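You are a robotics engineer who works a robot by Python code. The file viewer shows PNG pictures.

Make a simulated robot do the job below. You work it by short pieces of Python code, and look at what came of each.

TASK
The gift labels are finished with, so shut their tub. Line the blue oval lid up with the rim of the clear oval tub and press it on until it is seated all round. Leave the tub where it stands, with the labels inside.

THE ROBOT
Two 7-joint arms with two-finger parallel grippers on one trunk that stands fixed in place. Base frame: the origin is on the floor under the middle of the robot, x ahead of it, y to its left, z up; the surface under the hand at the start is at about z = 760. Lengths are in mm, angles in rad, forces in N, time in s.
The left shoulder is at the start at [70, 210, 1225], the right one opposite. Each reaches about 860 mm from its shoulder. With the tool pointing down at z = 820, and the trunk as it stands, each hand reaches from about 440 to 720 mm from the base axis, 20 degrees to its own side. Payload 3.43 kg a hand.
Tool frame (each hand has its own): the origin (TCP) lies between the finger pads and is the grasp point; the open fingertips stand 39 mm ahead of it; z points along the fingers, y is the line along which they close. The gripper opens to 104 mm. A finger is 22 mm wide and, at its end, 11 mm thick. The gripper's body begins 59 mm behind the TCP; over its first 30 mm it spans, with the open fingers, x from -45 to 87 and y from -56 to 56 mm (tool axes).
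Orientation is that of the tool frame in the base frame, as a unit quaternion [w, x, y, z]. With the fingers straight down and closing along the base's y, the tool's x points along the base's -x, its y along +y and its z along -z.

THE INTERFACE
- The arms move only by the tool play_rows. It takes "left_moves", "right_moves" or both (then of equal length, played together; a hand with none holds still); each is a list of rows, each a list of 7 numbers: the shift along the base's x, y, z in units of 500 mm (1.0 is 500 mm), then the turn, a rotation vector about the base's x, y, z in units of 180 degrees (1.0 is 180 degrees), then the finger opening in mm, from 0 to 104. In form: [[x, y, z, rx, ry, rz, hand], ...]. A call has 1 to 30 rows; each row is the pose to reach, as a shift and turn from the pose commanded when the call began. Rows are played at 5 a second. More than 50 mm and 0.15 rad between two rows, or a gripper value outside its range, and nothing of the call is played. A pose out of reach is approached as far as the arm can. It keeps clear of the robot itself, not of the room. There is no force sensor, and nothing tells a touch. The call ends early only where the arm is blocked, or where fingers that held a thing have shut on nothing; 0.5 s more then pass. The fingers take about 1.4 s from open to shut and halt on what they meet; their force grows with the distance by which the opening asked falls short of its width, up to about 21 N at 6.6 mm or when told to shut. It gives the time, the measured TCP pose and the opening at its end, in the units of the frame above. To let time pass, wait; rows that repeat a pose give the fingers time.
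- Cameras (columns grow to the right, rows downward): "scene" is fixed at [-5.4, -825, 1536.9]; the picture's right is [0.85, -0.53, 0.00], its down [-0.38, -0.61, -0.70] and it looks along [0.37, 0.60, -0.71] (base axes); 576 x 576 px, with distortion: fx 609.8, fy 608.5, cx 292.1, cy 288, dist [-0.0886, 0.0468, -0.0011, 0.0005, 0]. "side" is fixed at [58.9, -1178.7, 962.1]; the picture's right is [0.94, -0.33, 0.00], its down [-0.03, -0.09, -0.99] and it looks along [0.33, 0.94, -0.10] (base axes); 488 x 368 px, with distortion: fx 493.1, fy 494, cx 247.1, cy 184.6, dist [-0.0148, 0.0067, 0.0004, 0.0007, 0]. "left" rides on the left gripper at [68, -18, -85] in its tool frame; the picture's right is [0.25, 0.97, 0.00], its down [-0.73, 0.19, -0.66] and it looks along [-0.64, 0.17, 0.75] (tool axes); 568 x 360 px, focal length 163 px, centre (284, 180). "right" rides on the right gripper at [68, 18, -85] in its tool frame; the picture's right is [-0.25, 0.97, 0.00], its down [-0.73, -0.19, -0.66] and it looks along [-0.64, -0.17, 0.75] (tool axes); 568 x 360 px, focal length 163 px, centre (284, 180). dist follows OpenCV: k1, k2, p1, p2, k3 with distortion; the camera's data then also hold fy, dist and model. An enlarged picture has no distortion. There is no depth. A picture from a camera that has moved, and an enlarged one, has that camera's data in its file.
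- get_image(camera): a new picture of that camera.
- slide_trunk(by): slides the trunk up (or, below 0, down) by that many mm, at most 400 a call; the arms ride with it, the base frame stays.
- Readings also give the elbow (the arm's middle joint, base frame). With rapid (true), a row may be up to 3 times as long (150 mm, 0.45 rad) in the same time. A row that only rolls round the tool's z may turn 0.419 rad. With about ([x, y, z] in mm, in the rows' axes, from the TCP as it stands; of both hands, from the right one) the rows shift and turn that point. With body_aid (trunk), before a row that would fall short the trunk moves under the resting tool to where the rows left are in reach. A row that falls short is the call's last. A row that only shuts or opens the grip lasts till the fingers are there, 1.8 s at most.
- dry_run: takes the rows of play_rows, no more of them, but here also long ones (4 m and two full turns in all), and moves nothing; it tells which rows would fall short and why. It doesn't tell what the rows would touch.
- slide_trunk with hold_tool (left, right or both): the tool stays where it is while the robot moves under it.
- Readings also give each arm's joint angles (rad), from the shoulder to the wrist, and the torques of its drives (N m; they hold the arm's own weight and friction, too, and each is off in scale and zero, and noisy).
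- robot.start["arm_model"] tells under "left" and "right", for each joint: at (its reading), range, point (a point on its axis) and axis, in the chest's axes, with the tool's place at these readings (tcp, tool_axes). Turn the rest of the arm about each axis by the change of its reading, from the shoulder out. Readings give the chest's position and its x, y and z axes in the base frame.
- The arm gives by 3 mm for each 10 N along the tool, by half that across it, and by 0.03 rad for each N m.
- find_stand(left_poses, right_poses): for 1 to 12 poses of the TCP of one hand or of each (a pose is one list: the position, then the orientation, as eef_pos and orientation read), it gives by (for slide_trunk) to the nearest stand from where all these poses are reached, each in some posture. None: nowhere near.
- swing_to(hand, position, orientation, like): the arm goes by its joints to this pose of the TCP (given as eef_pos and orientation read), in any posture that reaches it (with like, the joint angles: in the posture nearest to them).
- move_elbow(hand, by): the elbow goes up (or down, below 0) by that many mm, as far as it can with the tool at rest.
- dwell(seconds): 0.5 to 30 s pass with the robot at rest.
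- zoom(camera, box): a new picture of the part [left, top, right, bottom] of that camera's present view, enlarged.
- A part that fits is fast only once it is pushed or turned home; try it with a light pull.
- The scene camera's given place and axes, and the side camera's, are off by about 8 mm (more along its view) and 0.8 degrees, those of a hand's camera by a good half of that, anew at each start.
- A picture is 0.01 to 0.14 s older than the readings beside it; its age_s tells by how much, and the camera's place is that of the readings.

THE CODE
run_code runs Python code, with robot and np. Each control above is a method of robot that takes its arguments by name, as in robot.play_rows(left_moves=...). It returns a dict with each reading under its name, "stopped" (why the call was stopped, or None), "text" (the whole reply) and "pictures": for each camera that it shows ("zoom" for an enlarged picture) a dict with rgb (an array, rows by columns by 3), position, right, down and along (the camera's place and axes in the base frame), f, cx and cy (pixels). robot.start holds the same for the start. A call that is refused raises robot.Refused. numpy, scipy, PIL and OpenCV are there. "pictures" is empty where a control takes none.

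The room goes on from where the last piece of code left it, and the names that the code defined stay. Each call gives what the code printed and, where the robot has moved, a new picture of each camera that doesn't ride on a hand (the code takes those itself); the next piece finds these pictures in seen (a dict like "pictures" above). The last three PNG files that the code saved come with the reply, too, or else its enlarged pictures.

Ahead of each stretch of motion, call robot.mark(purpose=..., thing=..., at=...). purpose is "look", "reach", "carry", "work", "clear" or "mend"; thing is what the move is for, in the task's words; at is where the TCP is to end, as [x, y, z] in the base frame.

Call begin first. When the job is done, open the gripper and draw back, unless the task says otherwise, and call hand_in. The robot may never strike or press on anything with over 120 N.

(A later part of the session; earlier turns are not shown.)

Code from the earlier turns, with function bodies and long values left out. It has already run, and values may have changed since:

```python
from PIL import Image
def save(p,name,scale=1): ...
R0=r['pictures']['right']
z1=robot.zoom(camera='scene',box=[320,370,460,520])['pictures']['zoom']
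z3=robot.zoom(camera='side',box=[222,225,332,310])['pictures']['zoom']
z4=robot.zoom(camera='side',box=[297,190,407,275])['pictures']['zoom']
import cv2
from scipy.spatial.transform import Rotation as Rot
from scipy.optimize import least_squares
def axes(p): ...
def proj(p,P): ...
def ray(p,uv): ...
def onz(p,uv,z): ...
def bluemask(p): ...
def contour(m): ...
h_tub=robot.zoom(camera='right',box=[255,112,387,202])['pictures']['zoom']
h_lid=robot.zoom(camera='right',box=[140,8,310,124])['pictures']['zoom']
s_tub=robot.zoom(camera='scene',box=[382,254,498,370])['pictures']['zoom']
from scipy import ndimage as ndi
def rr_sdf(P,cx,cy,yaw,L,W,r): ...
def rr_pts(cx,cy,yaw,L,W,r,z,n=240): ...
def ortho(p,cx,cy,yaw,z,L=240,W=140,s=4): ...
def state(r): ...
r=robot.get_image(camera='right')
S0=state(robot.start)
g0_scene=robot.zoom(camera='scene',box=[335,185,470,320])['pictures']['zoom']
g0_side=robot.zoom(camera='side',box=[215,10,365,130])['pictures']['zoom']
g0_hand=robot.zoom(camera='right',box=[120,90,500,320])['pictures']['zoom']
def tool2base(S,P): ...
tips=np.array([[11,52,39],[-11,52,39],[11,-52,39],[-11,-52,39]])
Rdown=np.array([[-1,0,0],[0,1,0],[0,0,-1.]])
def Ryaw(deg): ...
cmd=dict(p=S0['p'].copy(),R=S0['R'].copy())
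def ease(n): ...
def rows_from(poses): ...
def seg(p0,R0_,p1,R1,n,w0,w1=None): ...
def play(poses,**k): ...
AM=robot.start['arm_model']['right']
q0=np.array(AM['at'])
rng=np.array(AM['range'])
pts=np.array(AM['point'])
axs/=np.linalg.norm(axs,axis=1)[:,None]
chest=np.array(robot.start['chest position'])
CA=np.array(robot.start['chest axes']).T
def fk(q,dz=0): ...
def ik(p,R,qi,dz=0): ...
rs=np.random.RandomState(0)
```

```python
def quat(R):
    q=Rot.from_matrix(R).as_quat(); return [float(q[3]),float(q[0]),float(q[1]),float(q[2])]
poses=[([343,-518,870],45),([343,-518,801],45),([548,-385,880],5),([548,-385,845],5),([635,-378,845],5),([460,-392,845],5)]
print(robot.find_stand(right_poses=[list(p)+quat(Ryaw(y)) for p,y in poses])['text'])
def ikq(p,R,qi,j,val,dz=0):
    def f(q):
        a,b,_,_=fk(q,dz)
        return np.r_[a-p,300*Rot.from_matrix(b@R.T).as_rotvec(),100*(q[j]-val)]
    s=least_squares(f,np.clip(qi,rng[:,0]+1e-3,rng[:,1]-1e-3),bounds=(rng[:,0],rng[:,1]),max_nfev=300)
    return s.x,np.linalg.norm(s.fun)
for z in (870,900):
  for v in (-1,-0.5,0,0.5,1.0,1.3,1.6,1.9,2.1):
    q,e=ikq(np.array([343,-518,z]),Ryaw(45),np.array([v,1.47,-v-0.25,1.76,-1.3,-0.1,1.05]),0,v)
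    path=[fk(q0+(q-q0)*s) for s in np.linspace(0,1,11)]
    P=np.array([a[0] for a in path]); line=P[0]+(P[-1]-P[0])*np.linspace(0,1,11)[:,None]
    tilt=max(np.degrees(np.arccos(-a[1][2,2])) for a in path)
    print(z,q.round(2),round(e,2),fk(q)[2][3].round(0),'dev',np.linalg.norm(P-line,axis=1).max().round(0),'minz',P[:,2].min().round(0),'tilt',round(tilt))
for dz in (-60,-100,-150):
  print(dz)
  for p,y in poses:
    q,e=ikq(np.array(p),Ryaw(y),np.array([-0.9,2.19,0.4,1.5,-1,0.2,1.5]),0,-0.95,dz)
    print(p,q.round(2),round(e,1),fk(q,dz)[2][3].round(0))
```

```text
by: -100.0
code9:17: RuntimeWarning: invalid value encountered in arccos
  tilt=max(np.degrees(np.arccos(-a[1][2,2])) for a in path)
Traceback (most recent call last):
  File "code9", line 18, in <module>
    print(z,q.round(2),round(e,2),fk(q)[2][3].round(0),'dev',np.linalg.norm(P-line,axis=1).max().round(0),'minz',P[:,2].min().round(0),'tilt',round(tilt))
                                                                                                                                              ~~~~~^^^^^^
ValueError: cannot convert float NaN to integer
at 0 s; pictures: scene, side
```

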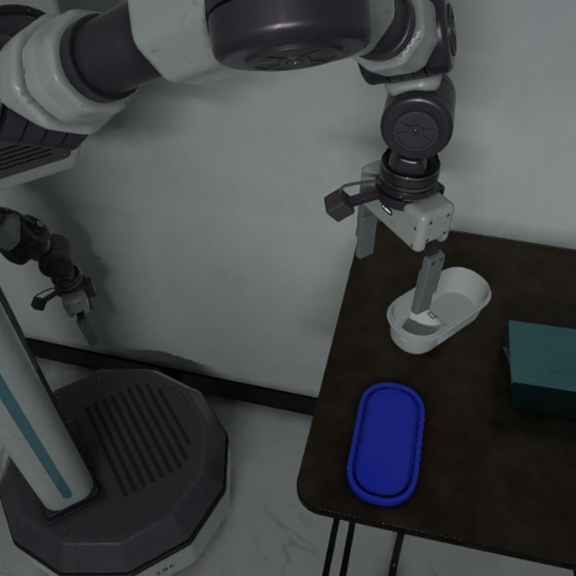

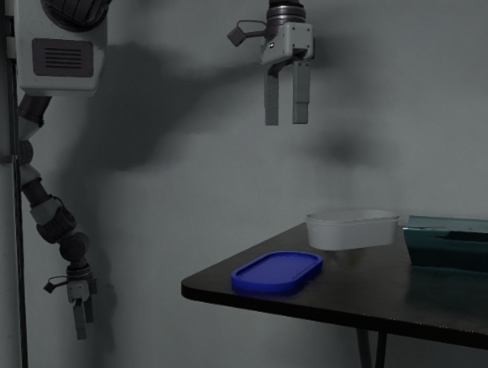

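```python
for z in (870,):
  for v in (-1,-0.5,0,0.5,1.0,1.3,1.6,1.9,2.1):
    q,e=ikq(np.array([343,-518,z]),Ryaw(45),np.array([v,1.47,-v-0.25,1.76,-1.3,-0.1,1.05]),0,v)
    path=[fk(q0+(q-q0)*s) for s in np.linspace(0,1,11)]
    P=np.array([a[0] for a in path]); line=P[0]+(P[-1]-P[0])*np.linspace(0,1,11)[:,None]
    tilt=max(np.degrees(np.arccos(min(1,-a[1][2,2]))) for a in path)
    print(z,q.round(2),round(e,2),fk(q)[2][3].round(0),'dev',np.linalg.norm(P-line,axis=1).max().round(0),'minz',P[:,2].min().round(0),'tilt',round(tilt))
for dz in (-100,-150,-200):
  print(dz)
  for p,y in poses:
    q,e=ikq(np.array(p),Ryaw(y),np.array([-0.9,2.19,0.4,1.5,-1,0.2,1.5]),0,-1.05,dz)
    print(p,q.round(2),round(e,1),fk(q,dz)[2][3].round(0))
for dz in (0,-50,-100):
  print('B',dz)
  for p,y in poses:
    q,e=ikq(np.array(p),Ryaw(y),np.array([1.5,0.8,-1.8,1.3,-1.2,0.1,1.8]),4,-1.25,dz)
    print(p,q.round(2),round(e,1),fk(q,dz)[2][3].round(0))
```

```text
870 [-1.    1.73  0.56  1.79 -1.12 -0.01  1.12] 0.0 [ 144. -557. 1243.] dev 30.0 minz 870.0 tilt 3
870 [-0.61  1.86 -0.01  1.86 -0.87  0.05  1.18] 17.15 [ 151. -549. 1290.] dev 14.0 minz 877.0 tilt 2
870 [ 0.06  1.4  -0.17  1.78 -1.47 -0.19  1.  ] 16.09 [ 103. -558. 1164.] dev 57.0 minz 869.0 tilt 6
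870 [ 0.5   1.42 -0.65  1.74 -1.45 -0.15  1.03] 0.0 [ 124. -557. 1175.] dev 81.0 minz 870.0 tilt 6
870 [ 1.    1.47 -1.25  1.76 -1.34 -0.1   1.05] 0.0 [ 129. -559. 1199.] dev 99.0 minz 870.0 tilt 6
870 [ 1.3   1.47 -1.59  1.77 -1.3  -0.08  1.07] 0.0 [ 131. -559. 1208.] dev 109.0 minz 870.0 tilt 6
870 [ 1.6   1.47 -1.92  1.77 -1.25 -0.06  1.08] 0.0 [ 134. -559. 1217.] dev 117.0 minz 868.0 tilt 6
870 [ 1.9   1.45 -2.27  1.78 -1.19 -0.04  1.1 ] 0.0 [ 138. -558. 1228.] dev 121.0 minz 862.0 tilt 9
870 [ 2.1   1.42 -2.52  1.79 -1.14 -0.02  1.11] 0.0 [ 143. -557. 1240.] dev 120.0 minz 855.0 tilt 12
-100
[343, -518, 870] [-0.95  1.69  0.87  1.81 -1.47  0.05  1.13] 24.8 [ 134. -558. 1148.]
[343, -518, 801] [-1.05  1.67  0.79  1.82 -1.3  -0.01  1.11] 0.0 [ 130. -560. 1135.]
[548, -385, 880] [-1.05  2.47  0.58  1.45 -0.97  0.47  2.2 ] 0.0 [ 332. -417. 1247.]
[548, -385, 845] [-1.05  2.57  0.33  1.48 -0.66  0.5   2.35] 0.1 [ 347. -394. 1251.]
[635, -378, 845] [-1.15  2.57  0.51  1.25 -0.78  0.54  2.23] 43.6 [ 360. -389. 1226.]
[460, -392, 845] [-1.05  2.2   0.7   1.81 -1.08  0.19  2.26] 0.0 [ 275. -485. 1217.]
-150
[343, -518, 870] [-0.68  1.84  0.6   1.77 -1.47  0.2   1.15] 54.0 [ 158. -547. 1145.]
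[343, -518, 801] [-1.02  1.66  0.93  1.83 -1.47  0.02  1.12] 10.6 [ 127. -560. 1089.]
[548, -385, 880] [-1.05  2.41  0.82  1.39 -1.26  0.44  2.07] 0.0 [ 322. -429. 1196.]
[548, -385, 845] [-1.05  2.44  0.66  1.44 -1.06  0.46  2.16] 0.0 [ 328. -422. 1196.]
[635, -378, 845] [-1.15  2.57  0.68  1.14 -1.02  0.56  2.07] 32.7 [ 361. -386. 1179.]
[460, -392, 845] [-1.05  2.14  0.93  1.81 -1.33  0.22  2.22] 0.0 [ 261. -495. 1165.]
-200
[343, -518, 870] [-0.49  1.98  0.41  1.72 -1.47  0.36  1.13] 71.1 [ 166. -529. 1147.]
[343, -518, 801] [-0.78  1.78  0.7   1.78 -1.47  0.13  1.14] 44.7 [ 151. -552. 1074.]
[548, -385, 880] [-1.03  2.41  0.97  1.31 -1.47  0.44  1.97] 2.2 [ 319. -426. 1156.]
[548, -385, 845] [-1.05  2.4   0.89  1.37 -1.34  0.43  2.03] 0.0 [ 321. -430. 1147.]
[635, -378, 845] [-1.15  2.57  0.87  1.02 -1.28  0.52  1.9 ] 30.3 [ 361. -383. 1134.]
[460, -392, 845] [-0.99  2.14  1.03  1.79 -1.47  0.28  2.2 ] 6.4 [ 256. -494. 1128.]
B 0
[343, -518, 870] [ 1.61  1.47 -1.94  1.77 -1.25 -0.06  1.08] 0.0 [ 134. -559. 1217.]
[343, -518, 801] [ 0.5   1.36 -0.84  1.62 -1.25 -0.2   0.94] 0.0 [ 134. -551. 1150.]
[548, -385, 880] [ 1.59  0.79 -1.93  1.26 -1.25  0.12  1.97] 0.0 [ 339. -442. 1221.]
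[548, -385, 845] [ 1.46  0.78 -1.81  1.19 -1.25  0.05  1.9 ] 0.0 [ 340. -438. 1189.]
[635, -378, 845] [ 1.41  0.28 -2.19  0.21 -1.22  0.6   1.57] 5.9 [ 410. -284. 1152.]
[460, -392, 845] [ 1.44  1.03 -1.79  1.64 -1.25 -0.09  2.09] 0.0 [ 276. -497. 1193.]
B -50
[343, -518, 870] [ 2.33  1.44 -2.57  1.83 -1.31  0.02  1.13] 7.3 [ 131. -559. 1199.]
[343, -518, 801] [ 1.14  1.46 -1.48  1.74 -1.25 -0.1   1.05] 0.0 [ 134. -558. 1149.]
[548, -385, 880] [ 1.77  0.79 -2.08  1.34 -1.25  0.22  2.03] 0.0 [ 335. -443. 1215.]
[548, -385, 845] [ 1.65  0.8  -1.97  1.29 -1.25  0.15  1.99] 0.0 [ 338. -443. 1185.]
[635, -378, 845] [ 1.56  0.38 -2.19  0.46 -1.25  0.54  1.66] 0.0 [ 409. -316. 1154.]
[460, -392, 845] [ 1.7   1.03 -2.    1.73 -1.25  0.02  2.16] 0.0 [ 275. -499. 1190.]
B -100
[343, -518, 870] [ 2.47  1.42 -2.57  1.84 -1.45  0.09  1.14] 22.8 [ 132. -557. 1164.]
[343, -518, 801] [ 2.26  1.44 -2.57  1.82 -1.26  0.    1.12] 0.6 [ 133. -559. 1145.]
[548, -385, 880] [ 1.94  0.77 -2.21  1.38 -1.25  0.33  2.07] 0.0 [ 329. -438. 1208.]
[548, -385, 845] [ 1.83  0.79 -2.12  1.36 -1.25  0.25  2.04] 0.0 [ 334. -442. 1178.]
[635, -378, 845] [ 1.7   0.42 -2.27  0.64 -1.25  0.59  1.76] 0.0 [ 403. -333. 1149.]
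[460, -392, 845] [ 1.94  1.01 -2.18  1.79 -1.25  0.13  2.22] 0.0 [ 270. -497. 1185.]
at 0 s; pictures: none, as the robot has not moved
```

```python
print('table back edge (hand)',onz(R0,np.array([[865,295],[757,385],[612,490]])/2,760).round(0))
print('table left edge (hand)',onz(R0,np.array([[520,2],[712,160]])/2,760).round(0))
print('table front edge (hand)',onz(R0,np.array([[308,10],[293,360]])/2,760).round(0))
print('teal',onz(R0,np.array([[487,332],[571,357],[571,388],[482,351]])/2,790).round(0))
q,e=ikq(np.array([343,-518,875]),Ryaw(45),np.array([1.2,1.47,-1.45,1.76,-1.3,-0.1,1.05]),0,1.15)
qpre=q;print(q,e)
for s in np.linspace(0,1,11):
    a=fk(q0+(q-q0)*s);print(a[0].round(0),a[1][:,2].round(2),a[2][3].round(0))
```

```text
table back edge (hand) [[ 597. -121.  760.]
 [ 726. -227.  760.]
 [ 984. -488.  760.]]
table left edge (hand) [[ 274. -434.  760.]
 [ 408. -300.  760.]]
table front edge (hand) [[ 239. -582.  760.]
 [ 511. -854.  760.]]
teal [[ 516. -561.  790.]
 [ 578. -475.  790.]
 [ 632. -488.  790.]
 [ 541. -578.  790.]]
[ 1.15   1.477 -1.399  1.769 -1.336 -0.086  1.064] 5.568965506087862e-13
[ 386. -426. 1018.] [-0. -0. -1.] [ 192. -495. 1399.]
[ 372. -472. 1023.] [ 0.05 -0.03 -1.  ] [ 155. -511. 1393.]
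[ 354. -508. 1019.] [ 0.07 -0.04 -1.  ] [ 123. -526. 1378.]
[ 335. -534. 1006.] [ 0.09 -0.04 -1.  ] [  97. -538. 1358.]
[ 319. -550.  987.] [ 0.09 -0.03 -1.  ] [  78. -548. 1332.]
[ 308. -556.  964.] [ 0.09 -0.01 -1.  ] [  68. -556. 1305.]
[ 304. -554.  939.] [ 0.08  0.01 -1.  ] [  66. -561. 1277.]
[ 306. -547.  916.] [ 0.06  0.03 -1.  ] [  72. -564. 1251.]
[ 314. -537.  896.] [ 0.04  0.04 -1.  ] [  86. -564. 1229.]
[ 327. -526.  882.] [ 0.02  0.03 -1.  ] [ 105. -563. 1213.]
[ 343. -518.  875.] [ 0.  0. -1.] [ 129. -559. 1204.]
at 0 s; pictures: none, as the robot has not moved
```

```python
robot.mark(purpose='reach',thing='blue oval lid',at=[343,-518,802])
r=robot.swing_to(hand='right',position=[343,-518,865],orientation=quat(Ryaw(45)),like=[float(v) for v in qpre])
print(r['text'])
S1=state(r); cmd=dict(p=np.array([343,-518,865.]),R=Ryaw(45))
R1=robot.get_image(camera='right')['pictures']['right']
save(R1,'a.png',2)
```

```text
time_s: 4.2
left_eef_pos: [74.9, 222.3, 462.3]
left_orientation: [0.044, 0.107, 0.993, 0.005]
left_width: 104.1
left_joint angles: [-0.586, 0.143, -0.178, 1.258, -0.002, -0.569, 0.012]
left_joint torques: [-5.61, 1.35, -0.08, 3.86, 0.06, 0.08, 0.01]
left_elbow: [-100.9, 253.9, 915.9]
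right_eef_pos: [342.5, -517.5, 865.3]
right_orientation: [0.0, -0.384, 0.923, 0.002]
right_width: 104.0
right_joint angles: [1.068, 1.471, -1.339, 1.765, -1.318, -0.094, 1.059]
right_joint torques: [9.84, 8.23, 6.96, 0.33, 0.15, 0.26, -0.03]
right_elbow: [127.9, -561.1, 1198.1]
trunk travel left (down, up): [-720.0, 220.0]
chest position: [0.4, -0.9, 1225.2]
chest axes: [[1.0, 0.0, -0.0008], [0.0, 1.0, 0.0016], [0.0008, -0.0016, 1.0]]
at 4 s; pictures: scene, side, a.png
```

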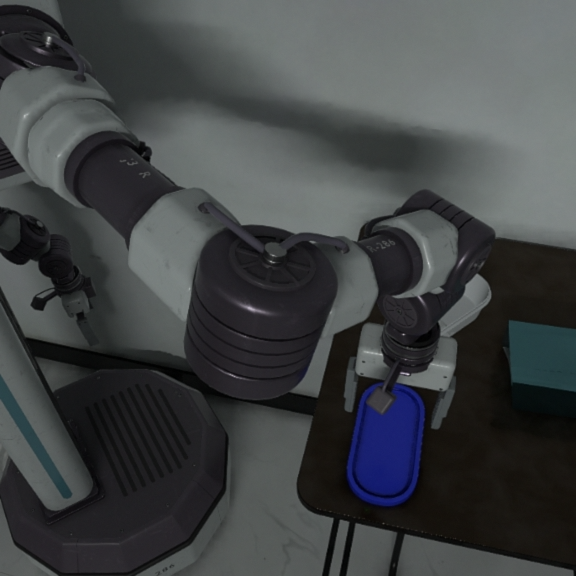

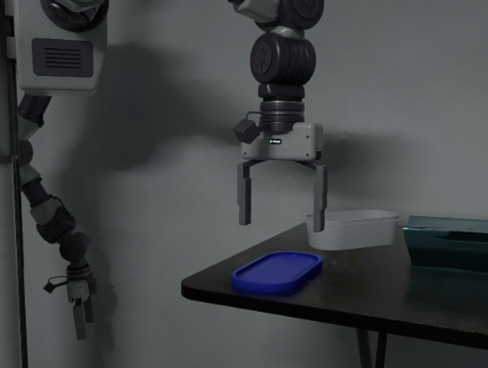

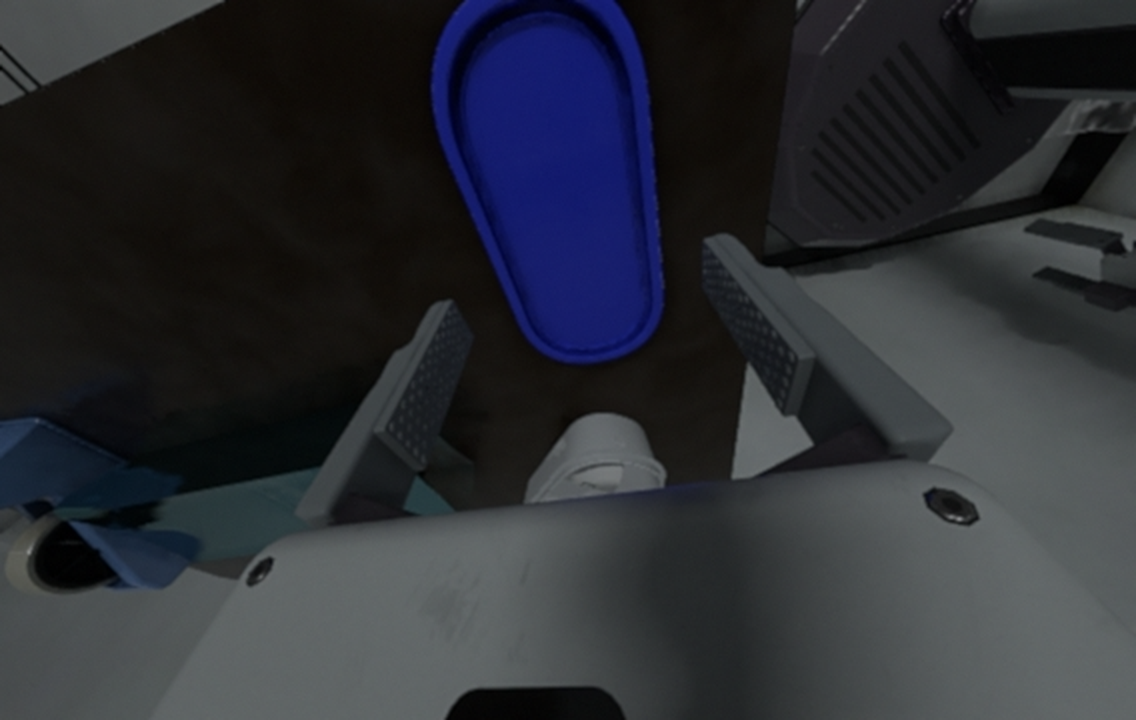

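```python
g1_scene=robot.zoom(camera='scene',box=[338,315,462,439])['pictures']['zoom']
g1_side=robot.zoom(camera='side',box=[205,118,365,240])['pictures']['zoom']
h1_lid=robot.zoom(camera='right',box=[130,0,420,190])['pictures']['zoom']
h1_fl=robot.zoom(camera='right',box=[140,140,290,240])['pictures']['zoom']
h1_fr=robot.zoom(camera='right',box=[310,112,460,212])['pictures']['zoom']
h1_tub=robot.zoom(camera='right',box=[250,195,345,255])['pictures']['zoom']
save(g1_scene,'a.png',2);save(g1_side,'b.png',2)
Image.fromarray(np.vstack([h1_fl['rgb'],h1_fr['rgb']])).resize((1136,1440),Image.LANCZOS).point(lambda v:min(255,v*2)).save('c.png')
print({k:v for k,v in R1.items() if k!='rgb'})
```

```text
{'position': array([ 282.8, -556. ,  949.5]), 'right': array([-0.507,  0.862,  0.005]), 'down': array([0.652, 0.379, 0.657]), 'along': array([ 0.565,  0.336, -0.754]), 'f': 162.7, 'cx': 284.0, 'cy': 180.0, 'age_s': 0.029}
at 4 s; pictures: a.png, b.png, c.png
```

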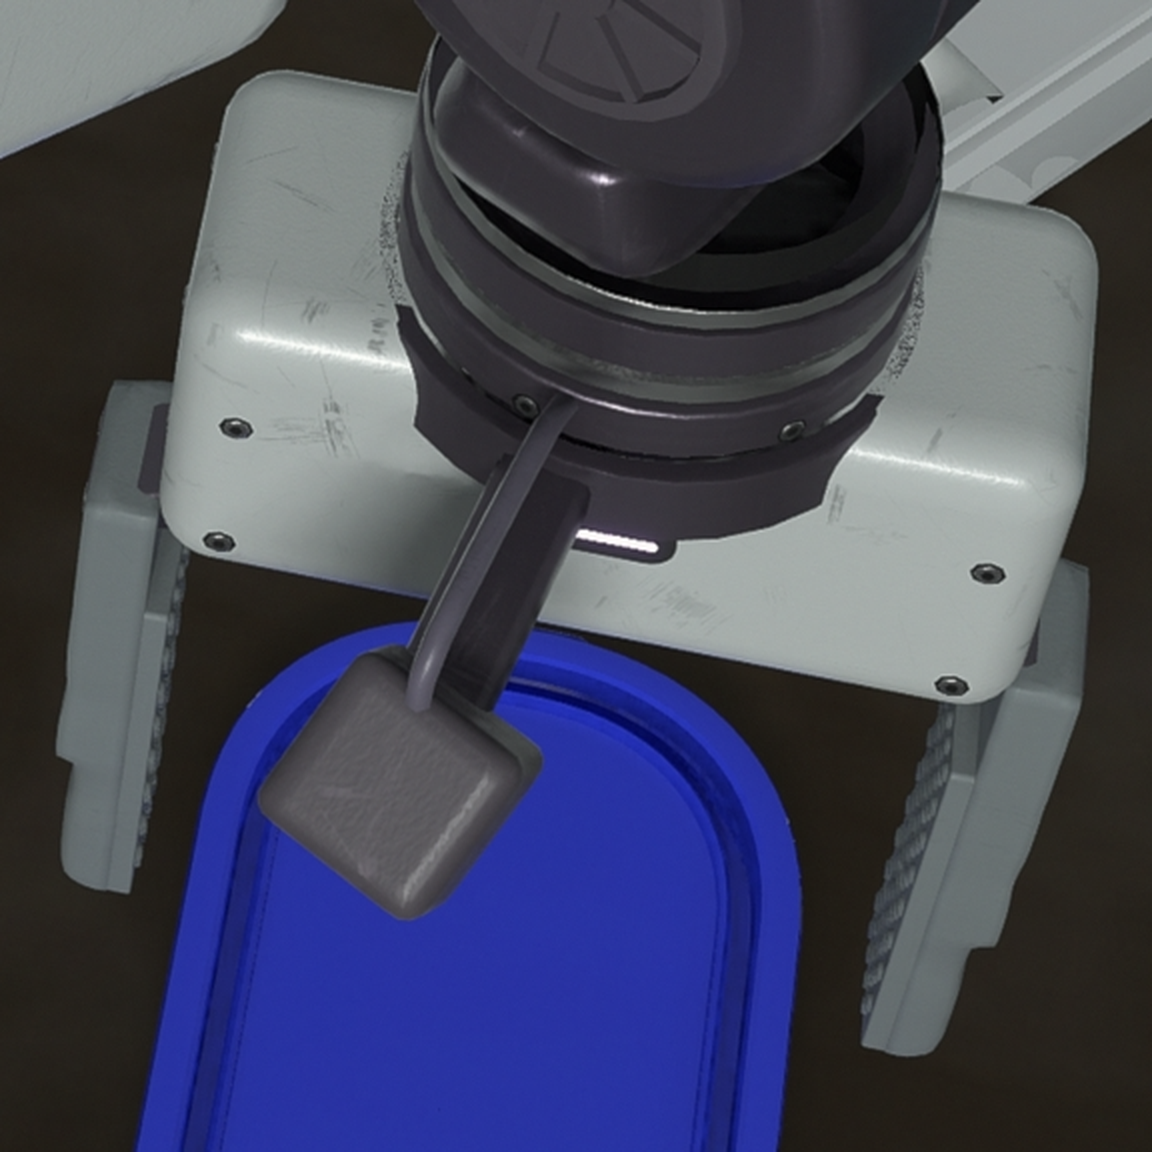

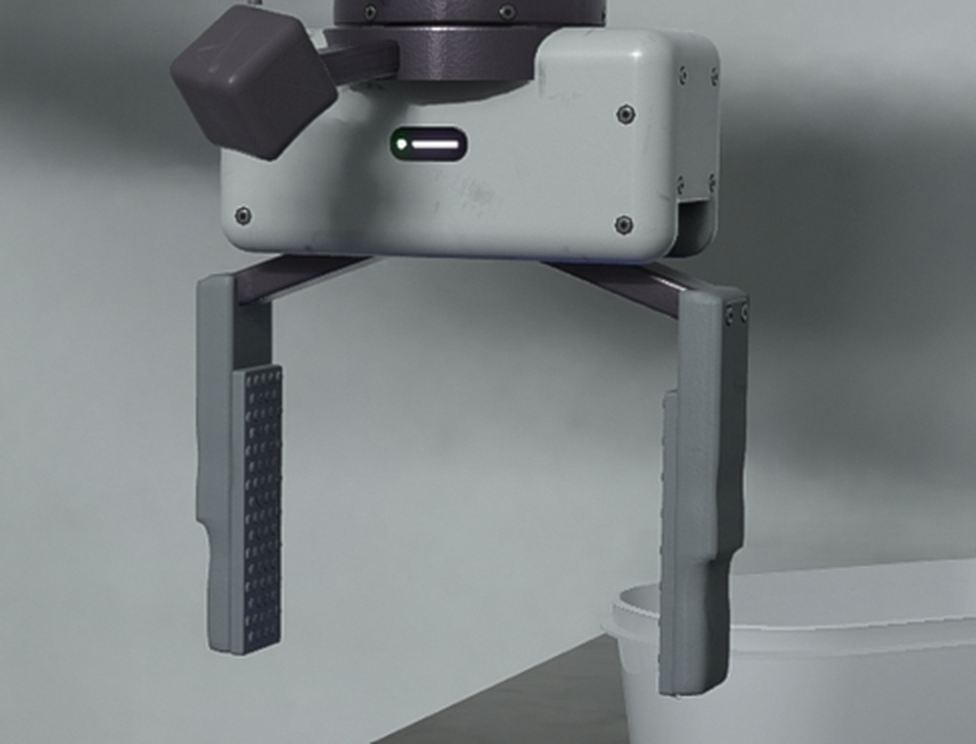

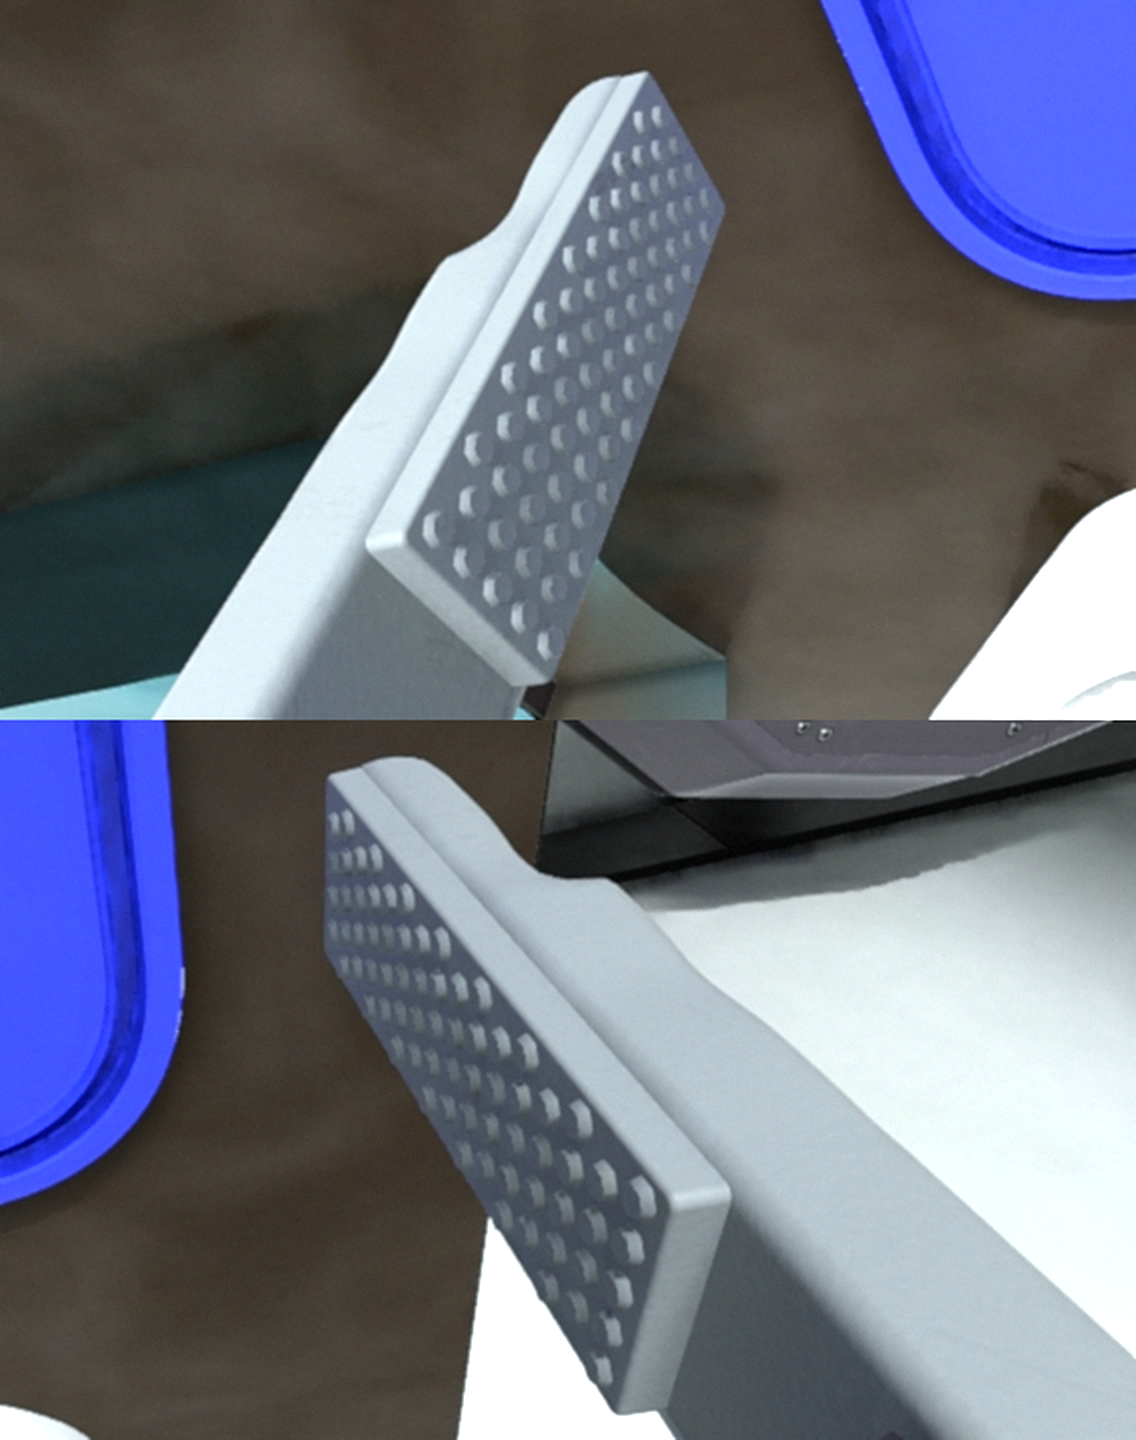

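```python
def refine(p,uv,chan,nrm,w=2.5,sign=-1,sig=0.7):
    # uv continuous coords; find strongest gradient of given sign along nrm
    g=ndi.gaussian_filter(chan,sig); t=np.arange(-w,w+0.01,0.1); out=[]
    for a,n in zip(uv,nrm):
        s=lambda tt: ndi.map_coordinates(g,[a[1]-0.5+n[1]*tt,a[0]-0.5+n[0]*tt],order=1,mode='nearest')
        d=sign*(s(t+0.75)-s(t-0.75)); m=d>0.8*d.max()
        out.append(a+n*(np.sum(t[m]*d[m])/np.sum(d[m]) if d.max()>0 else 0))
    return np.array(out)
def sil(p,mask,chan,step=8):
    c=contour(mask)+0.5
    tg=np.roll(c,-6,0)-np.roll(c,6,0); n=np.c_[tg[:,1],-tg[:,0]]; n/=np.linalg.norm(n,axis=1)[:,None]+1e-9
    if np.mean(np.sum(n*(c-c.mean(0)),1))<0:n=-n
    H,W=mask.shape
    k=(c[:,0]>8)&(c[:,1]>8)&(c[:,0]<W-8)&(c[:,1]<H-8)
    c=c[k][::step];n=n[k][::step]
    return refine(p,c,chan,n)
def bl(p): a=p['rgb'].astype(float);return a[...,2]
def gr(p): return p['rgb'].astype(float).mean(2)
def lidsil(p):
    a=p['rgb'].astype(float)
    m=((a[...,2]-np.maximum(a[...,0],a[...,1]))>25).astype(np.uint8)
    return sil(p,m,bl(p))
lid_obs=[('scene',None,z1,lidsil(z1)),('hand',0,h_lid,lidsil(h_lid)),('hand',1,h1_lid,lidsil(h1_lid))]
a=z3['rgb'].astype(float);s3=sil(z3,bluemask(z3),a[...,2]-a[...,0],5)
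k=(s3[:,1]*2< 500-(s3[:,0]*2-85)*(150/800)); s3=s3[k]
s3=np.vstack([s3,np.array([[430,587],[300,580],[180,557],[550,579]])/2])
lid_obs.append(('side',None,z3,s3))
def tubsil(p,thr):
    m=(gr(p)>thr).astype(np.uint8)
    n,lab=cv2.connectedComponents(m); H,W=m.shape
    m=(lab==lab[int(H*0.62),int(W*0.55)]).astype(np.uint8)
    return sil(p,m,gr(p))
ts_h=tubsil(h_tub,62); ts_s=tubsil(s_tub,85)
ts_s=ts_s[~((ts_s[:,0]*2>315)&(ts_s[:,0]*2<640)&(ts_s[:,1]*2<340))]
def draw(p,uvs,name,scale=2,cols=((255,0,0),(0,255,0),(255,255,0),(0,255,255)),gain=1):
    im=cv2.resize(np.clip(p['rgb'].astype(float)*gain,0,255).astype(np.uint8),None,fx=scale,fy=scale,interpolation=cv2.INTER_CUBIC)
    for uv,c in zip(uvs,cols):
        for u in uv: cv2.circle(im,(int(round((u[0]*scale-0.5)*8)),int(round((u[1]*scale-0.5)*8))),10,c,-1,cv2.LINE_AA,3)
    Image.fromarray(im).save(name)
draw(h1_lid,[lid_obs[2][3]],'a.png');draw(h_tub,[ts_h],'b.png');draw(z3,[s3],'c.png')
pt_obs=[]
def add(cam,si,p,d,off=(0,0)):
    for k,v in d.items(): pt_obs.append((cam,si,p,k,(np.array(v,float)-off)/2))
add('scene',0,g0_scene,{('tip',1,1):(210,631),('tip',-1,1):(321,585),('top',1,1):(246,281),('fu',1,-1):(680,372),('fl',1,-1):(651,519),('su',1,-1):(815,325),('su',-1,-1):(964,260),('sl',1,-1):(782,475),('sl',-1,-1):(928,409),('fs',1,-1):(832,672),('fs',-1,-1):(903,638)})
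add('side',0,g0_side,{('tip',1,1):(346,715),('tip',-1,1):(416,715),('top',1,1):(347,463),('top',-1,1):(418,464),('fu',1,-1):(449,156),('fl',1,-1):(448,260),('fu',1,1):(310,223),('fl',1,1):(309,315),('su',1,-1):(511,116),('su',-1,-1):(601,123),('sl',1,-1):(509,219),('sl',-1,-1):(599,226),('fs',1,-1):(548,339),('fs',-1,-1):(594,341)})
add('scene',1,g1_scene,{('fu',1,1):(236,428),('fl',1,1):(219,542),('fu',1,-1):(987,573),('fl',1,-1):(951,686),('tip',1,1):(130,893),('tip',1,-1):(862,1046),('top',1,1):(166,619),('top',1,-1):(952,776)})
add('side',1,g1_side,{('fl',1,1):(242,216),('fu',1,-1):(626,114),('fl',1,-1):(624,225),('su',1,-1):(682,75),('su',-1,-1):(715,77),('sl',1,-1):(681,185),('sl',-1,-1):(713,184),('fs',1,-1):(730,315),('fs',-1,-1):(745,312),('tip',1,1):(244,655),('tip',-1,1):(280,643),('top',1,1):(246,371),('top',-1,1):(282,366),('tip',1,-1):(660,694),('top',1,-1):(665,393)})
add('hand',1,h1_fl,{('tip',1,-1):(648,71),('tip',-1,-1):(725,210),('top',1,-1):(405,541),('top',-1,-1):(548,684)})
add('hand',1,h1_fr,{('tip',1,1):(328,776),('tip',-1,1):(325,948),('top',1,1):(672,1197),('top',-1,1):(617,1414)},off=(0,720))
add('hand',0,g0_hand,{('fl',1,1):(1063,504),('fl',1,-1):(30,601)})
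for S,p in ((S0,R0),(S1,R1)):
    print((p['position']-S['p'])@S['R'],(S['R'].T@axes(p)).T)
```

```text
[ 67.535  17.404 -84.431] [[-0.254  0.967  0.   ]
 [-0.728 -0.191 -0.658]
 [-0.636 -0.167  0.753]]
[ 69.262  15.517 -84.25 ] [[-0.254  0.967 -0.001]
 [-0.729 -0.192 -0.657]
 [-0.635 -0.166  0.754]]
at 4 s; pictures: a.png, b.png, c.png
```

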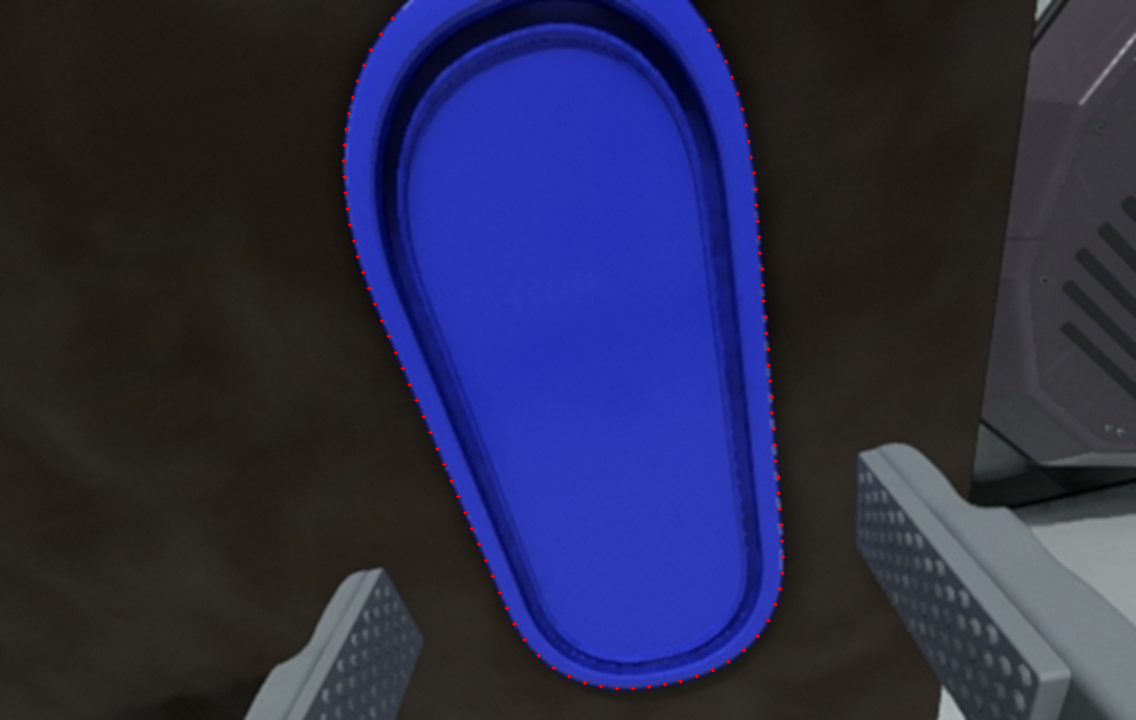

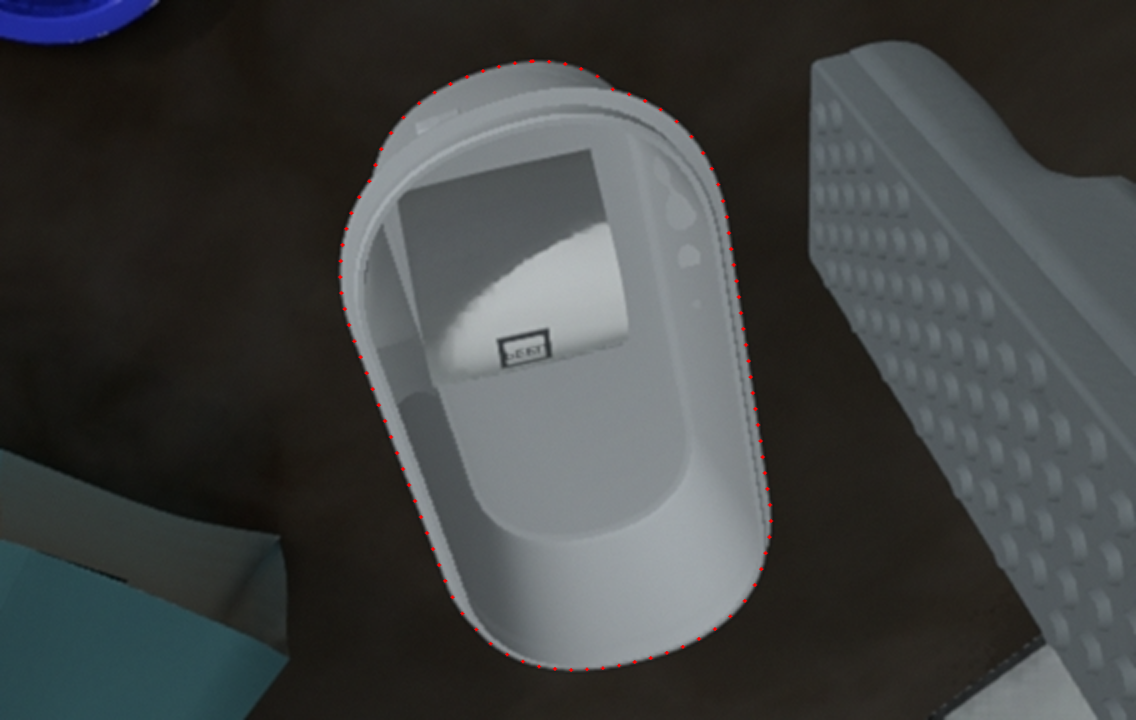

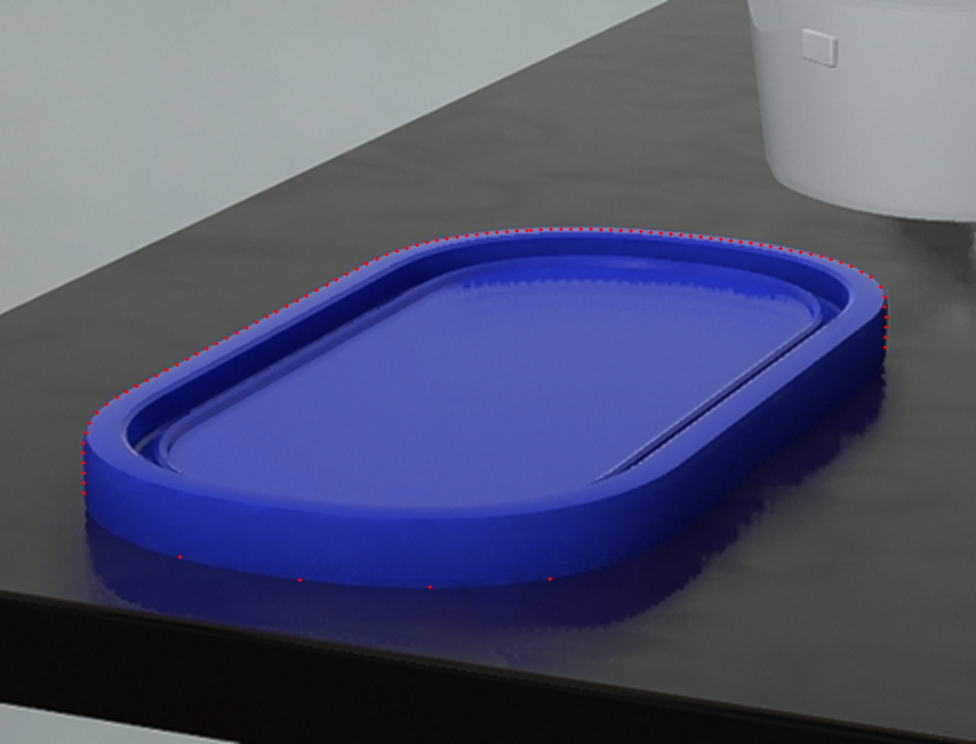

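```python
from scipy.spatial import ConvexHull
TH=np.linspace(-np.pi/2,np.pi/2,61)
def ring_local(L,W,e,n,off=0):
    x=(L/2-e)+(e+off)*np.abs(np.cos(TH))**(2/n); y=(W/2+off)*np.sign(TH)*np.abs(np.sin(TH))**(2/n)
    return np.r_[np.c_[x,y],np.c_[-x,-y]]
def ring(cx,cy,yaw,L,W,e,n,z,off=0):
    o=ring_local(L,W,e,n,off);c,s=np.cos(yaw),np.sin(yaw)
    return np.c_[cx+o[:,0]*c-o[:,1]*s,cy+o[:,0]*s+o[:,1]*c,np.full(len(o),z)]
def hsd(q,uv):
    E=ConvexHull(q).equations; return (uv@E[:,:2].T+E[:,2]).max(1)
HC_p=np.array([68,18,-85.]);HC_R=axes(dict(right=[-0.254,0.967,0],down=[-0.7285,-0.1915,-0.6575],along=[-0.6355,-0.1665,0.7535]))
SS=[S0,S1]; CP=[R0,R1]
V={}
def var(n,v,s): V[n]=(np.atleast_1d(np.array(v,float)),np.atleast_1d(np.array(s,float))*np.ones(np.size(v)))
for c in ('scene','side'): var(c+'_t',[0,0,0],[6,6,10]);var(c+'_r',[0,0,0],0.01);var(c+'_f',0,0.004)
var('hand_t',[0,0,0],3.5);var('hand_r',[0,0,0],0.006);var('hand_f',0,0.004)
for i in range(2): var(f'p{i}',[0,0,0],0.7);var(f'r{i}',[0,0,0],0.003)
var('tip',[11,52.3,39],[0.4,0.4,0.5]);var('top',[11,52.3,-30],[0.4,0.4,20])
var('fu',[22,50,-95],30);var('fl',[22,50,-68],30);var('su',[12,57,-95],30);var('sl',[12,57,-68],30);var('fs',[6,65,-45],30)
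var('zt',760,5);var('lid',[343,-518,0.785],[20,20,0.2]);var('lidS',[190,95,45,2.2,12],[20,20,20,1,5])
var('tub',[548,-385,0.09],[20,20,0.2]);var('tubS',[184,89,42,2.2,55],[20,20,20,1,10]);var('fl_',[3,7,1.2,-7],[2,3,0.3,5])
def unpack(x):
    d={};i=0
    for k,(v,s) in V.items(): d[k]=x[i:i+len(v)];i+=len(v)
    return d
def pose(d,i): return dict(p=SS[i]['p']+d[f'p{i}'],R=Rot.from_rotvec(d[f'r{i}']).as_matrix()@SS[i]['R'])
def cam(d,c,si,p):
    if c=='hand':
        S=pose(d,si) if not isinstance(si,dict) else si
        A=S['R']@HC_R@Rot.from_rotvec(d['hand_r']).as_matrix();pos=S['p']+S['R']@(HC_p+d['hand_t'])
    else:
        A0=axes(p);A=A0@Rot.from_rotvec(d[c+'_r']).as_matrix();pos=p['position']+A0@d[c+'_t']
    return dict(rgb=p['rgb'],position=pos,right=A[:,0],down=A[:,1],along=A[:,2],f=p['f']*(1+d[c+'_f'][0]),cx=p['cx'],cy=p['cy'])
def lid_rings(d):
    L,W,e,n,h=d['lidS'];z=d['zt'][0]
    return np.vstack([ring(*d['lid'],L,W,e,n,z),ring(*d['lid'],L,W,e,n,z+h-0.7),ring(*d['lid'],L,W,e,n,z+h,-0.7)])
def tub_rings(d):
    L,W,e,n,h=d['tubS'];z=d['zt'][0];fo,fd,ft,bo=d['fl_']
    g=lambda zz,o: ring(*d['tub'],L,W,e,n,zz,o)
    return dict(rim=g(z+h,0),rimb=g(z+h-fd,0),ft=g(z+h-fd,fo),fb=g(z+h-fd-ft,fo),bt=g(z+h-fd-ft,-1.5),bot=g(z+1,bo))
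tub_obs=[('hand',0,h_tub,'sil',ts_h),('scene',None,s_tub,'sil',ts_s),
 ('side',None,z4,'rim',np.array([[80,234],[100,214],[150,205],[300,193],[450,181],[620,172],[750,177],[850,191],[905,216],[860,233],[750,244],[600,257],[450,270],[330,275],[200,268],[120,254]])/2),
 ('side',None,z4,'sil',np.array([[62,267],[921,253],[80,245],[905,228],[310,528],[200,518],[450,517],[600,502],[780,481]])/2),
 ('scene',None,s_tub,'rim',np.array([[76,580],[100,660],[200,758],[300,805],[400,819],[520,797],[700,691],[900,565],[1000,494],[1055,430],[1069,365]])/2)]
extra=[]
def resid(x,verbose=False):
    d=unpack(x);out=[(d[k]-v)/s for k,(v,s) in V.items()]
    out.append((d['tip'][:2]-d['top'][:2])/0.1)
    for i,p in enumerate(CP):
        S=pose(d,i);out.append((S['p']+S['R']@HC_p-p['position'])/0.9);out.append(Rot.from_matrix(S['R']@HC_R@axes(p).T).as_rotvec()/0.003)
    cc={}
    for c,si,p,k,uv in pt_obs:
        key=(c,si,id(p))
        if key not in cc: cc[key]=(cam(d,c,si,p),pose(d,si))
        C,S=cc[key]
        e=proj(C,tool2base(S,d[k[0]]*[k[1],k[2],1]))[0]-uv
        if verbose and np.abs(e).max()>1.2:print(c,si,k,e)
        out.append(e/(0.9 if k[0] in('tip','top') else 0.5))
    LR=lid_rings(d)
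    for c,si,p,uv in lid_obs:
        e=hsd(proj(cam(d,c,si,p),LR),uv);out.append(e/1.2)
        if verbose:print('lid',c,si,e.mean().round(2),e.std().round(2))
    T=tub_rings(d)
    for c,si,p,kind,uv in tub_obs:
        C=cam(d,c,si,p);pr=lambda *ks:proj(C,np.vstack([T[k] for k in ks]))
        e=hsd(pr('rim'),uv) if kind=='rim' else np.min([hsd(pr('rim','rimb'),uv),hsd(pr('ft','fb'),uv),hsd(pr('bt','bot'),uv)],0)
        out.append(e/(1.5 if len(uv)>40 else 0.8))
        if verbose:print('tub',c,si,kind,e.mean().round(2),e.std().round(2))
    for fn in extra: out.append(fn(d,verbose))
    return np.concatenate(out)
D={}
def solve():
    global D,SD,fit
    x0=np.concatenate([D.get(k,v) for k,(v,s) in V.items()]);sc=np.concatenate([s for v,s in V.values()])
    fit=least_squares(resid,x0,x_scale=sc,loss='soft_l1',f_scale=1.5,max_nfev=25)
    D=unpack(fit.x);SD=unpack(np.sqrt(np.diag(np.linalg.inv(fit.jac.T@fit.jac))))
    resid(fit.x,True)
    for k in D:print(k,D[k].round(4),'+-',SD[k].round(4))
import time;t=time.time();solve();print(time.time()-t,np.degrees(D['lid'][2]),np.degrees(D['tub'][2]))
```

```text
code15:5: RuntimeWarning: divide by zero encountered in power
  x=(L/2-e)+(e+off)*np.abs(np.cos(TH))**(2/n); y=(W/2+off)*np.sign(TH)*np.abs(np.sin(TH))**(2/n)
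code15:5: RuntimeWarning: invalid value encountered in multiply
  x=(L/2-e)+(e+off)*np.abs(np.cos(TH))**(2/n); y=(W/2+off)*np.sign(TH)*np.abs(np.sin(TH))**(2/n)
Traceback (most recent call last):
  File "code15", line 80, in <module>
    import time;t=time.time();solve();print(time.time()-t,np.degrees(D['lid'][2]),np.degrees(D['tub'][2]))
                              ~~~~~^^
  File "code15", line 76, in solve
    fit=least_squares(resid,x0,x_scale=sc,loss='soft_l1',f_scale=1.5,max_nfev=25)
  File "code15", line 67, in resid
    e=hsd(pr('rim'),uv) if kind=='rim' else np.min([hsd(pr('rim','rimb'),uv),hsd(pr('ft','fb'),uv),hsd(pr('bt','bot'),uv)],0)
                                                    ~~~^^^^^^^^^^^^^^^^^^^^^
  File "code15", line 11, in hsd
    E=ConvexHull(q).equations; return (uv@E[:,:2].T+E[:,2]).max(1)
      ~~~~~~~~~~^^^
ValueError: Points cannot contain NaN
at 4 s; pictures: none, as the robot has not moved
```

```python
def solve(first=False):
    global D,SD,fit
    x0=np.concatenate([D.get(k,v) for k,(v,s) in V.items()]);sc=np.concatenate([s for v,s in V.values()])
    F=lambda u:resid(x0+u*sc)
    u=np.zeros(len(x0))
    if first: u=least_squares(F,u,max_nfev=12,diff_step=None).x
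    fit=least_squares(F,u,loss='soft_l1',f_scale=1.5,max_nfev=25)
    x=x0+fit.x*sc
    D=unpack(x);SD=unpack(sc*np.sqrt(np.diag(np.linalg.inv(fit.jac.T@fit.jac))))
    resid(x,True)
    for k in D:print(k,D[k].round(4),'+-',SD[k].round(4))
t=time.time();solve(True);print(time.time()-t,np.degrees(D['lid'][2]),np.degrees(D['tub'][2]))
```

```text
scene 0 ('top', 1, 1) [0.889 2.843]
hand 1 ('top', 1, -1) [-1.242 -0.529]
hand 1 ('tip', -1, 1) [0.603 1.218]
hand 1 ('top', 1, 1) [0.87  1.823]
lid scene None -0.05 0.26
lid hand 0 0.26 1.74
lid hand 1 0.11 0.19
lid side None -0.07 0.45
tub hand 0 sil 0.13 0.61
tub scene None sil -8.39 21.95
tub side None rim 0.86 0.93
tub side None sil 0.22 0.95
tub scene None rim 1.58 2.3
scene_t [ 6.24   4.045 16.266] +- [1.252 1.065 3.757]
scene_r [-0.013 -0.005 -0.005] +- [0.001 0.002 0.001]
scene_f [-0.001] +- [0.003]
side_t [0.438 3.381 9.247] +- [1.413 1.015 3.864]
side_r [ 0.002 -0.002 -0.002] +- [0.001 0.002 0.001]
side_f [0.003] +- [0.004]
hand_t [ 0.64  -2.562  0.316] +- [0.297 0.152 0.699]
hand_r [ 0.002 -0.005 -0.003] +- [0.001 0.001 0.001]
hand_f [0.003] +- [0.002]
p0 [-0.363  0.106  0.034] +- [0.476 0.537 0.494]
r0 [-0.003 -0.    -0.001] +- [0.001 0.001 0.002]
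p1 [ 0.757 -1.485 -0.43 ] +- [0.48  0.612 0.509]
r1 [ 0.001  0.001 -0.001] +- [0.001 0.001 0.002]
tip [10.568 52.489 38.943] +- [0.093 0.199 0.492]
top [ 10.56   52.513 -29.85 ] +- [0.09  0.198 0.572]
fu [ 23.894  46.682 -92.405] +- [0.166 0.185 0.706]
fl [ 23.968  46.693 -68.058] +- [0.144 0.18  0.644]
su [  11.929   55.722 -101.074] +- [0.103 0.245 0.725]
sl [ 11.979  55.724 -76.753] +- [0.104 0.241 0.668]
fs [  6.001  65.682 -47.744] +- [0.099 0.273 0.61 ]
zt [761.12] +- [0.866]
lid [ 339.63  -523.665    0.785] +- [0.529 0.663 0.002]
lidS [190.284  94.325  49.383   2.278   9.863] +- [0.731 0.355 0.827 0.031 0.175]
tub [ 543.039 -389.032    0.099] +- [0.883 0.737 0.002]
tubS [185.88   88.028  42.673   2.179  52.425] +- [0.807 0.453 1.093 0.047 0.286]
fl_ [ 3.458  5.824  1.135 -7.464] +- [0.148 0.323 0.289 0.2  ]
11.185646533966064 45.008525161393905 5.6449848624132235
at 4 s; pictures: none, as the robot has not moved
```

```python
T=tub_rings(D);C=cam(D,'scene',None,s_tub);pr=lambda *ks:proj(C,np.vstack([T[k] for k in ks]))
uv=ts_s;e=np.min([hsd(pr('rim','rimb'),uv),hsd(pr('ft','fb'),uv),hsd(pr('bt','bot'),uv)],0)
ts_s2=ts_s[np.abs(e)<3];tub_obs[1]=('scene',None,s_tub,'sil',ts_s2)
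c,si,p,uv=lid_obs[1];e=hsd(proj(cam(D,c,si,p),lid_rings(D)),uv);lid_obs[1]=(c,si,p,uv[np.abs(e)<1.5])
tub_obs=tub_obs[:4]
solve();print(np.degrees(D['lid'][2]),np.degrees(D['tub'][2]))
T=tub_rings(D)
for nm,c,si,p in (('a.png','scene',None,s_tub),('b.png','side',None,z4),('c.png','hand',1,h1_tub)):
    C=cam(D,c,si,p);draw(p,[proj(C,T['rim']),proj(C,T['ft']),proj(C,T['bot'])],nm)
```

```text
scene 0 ('top', 1, 1) [0.483 2.314]
hand 1 ('top', 1, -1) [-1.332 -0.723]
hand 1 ('tip', -1, 1) [0.336 1.368]
hand 1 ('top', 1, 1) [0.912 2.022]
lid scene None -0.07 0.23
lid hand 0 0.05 0.31
lid hand 1 0.14 0.15
lid side None -0.06 0.37
tub hand 0 sil 0.08 0.24
tub scene None sil -0.06 0.44
tub side None rim 0.87 0.57
tub side None sil -0.13 0.56
scene_t [ 6.082  3.084 16.914] +- [1.254 1.045 3.779]
scene_r [-0.014 -0.005 -0.004] +- [0.001 0.002 0.001]
scene_f [-0.001] +- [0.003]
side_t [0.677 3.876 8.316] +- [1.409 0.999 3.943]
side_r [ 0.003 -0.002 -0.002] +- [0.001 0.002 0.001]
side_f [0.004] +- [0.004]
hand_t [ 0.607 -2.662  0.285] +- [0.298 0.152 0.699]
hand_r [ 0.002 -0.004 -0.004] +- [0.001 0.001 0.001]
hand_f [0.002] +- [0.002]
p0 [-0.344 -0.023  0.067] +- [0.48  0.528 0.496]
r0 [-0.003 -0.001 -0.   ] +- [0.001 0.001 0.002]
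p1 [ 0.838 -1.672 -0.524] +- [0.486 0.608 0.517]
r1 [-0.     0.001 -0.001] +- [0.001 0.001 0.002]
tip [10.577 52.492 38.946] +- [0.096 0.199 0.492]
top [ 10.561  52.513 -29.916] +- [0.092 0.199 0.573]
fu [ 23.867  46.669 -92.455] +- [0.166 0.186 0.707]
fl [ 23.947  46.681 -68.101] +- [0.144 0.181 0.645]
su [  11.922   55.719 -101.107] +- [0.102 0.245 0.726]
sl [ 11.971  55.722 -76.775] +- [0.104 0.241 0.669]
fs [  5.999  65.677 -47.755] +- [0.099 0.273 0.61 ]
zt [760.944] +- [0.872]
lid [ 339.625 -523.991    0.786] +- [0.535 0.66  0.002]
lidS [189.848  94.307  49.307   2.294  10.089] +- [0.731 0.356 0.834 0.032 0.163]
tub [ 543.128 -388.811    0.096] +- [0.892 0.734 0.002]
tubS [184.879  89.522  45.008   2.242  52.852] +- [0.824 0.514 1.145 0.046 0.276]
fl_ [ 3.143  7.151  1.207 -7.253] +- [0.194 0.368 0.286 0.279]
45.04238498095514 5.489371412992694
at 4 s; pictures: a.png, b.png, c.png
```

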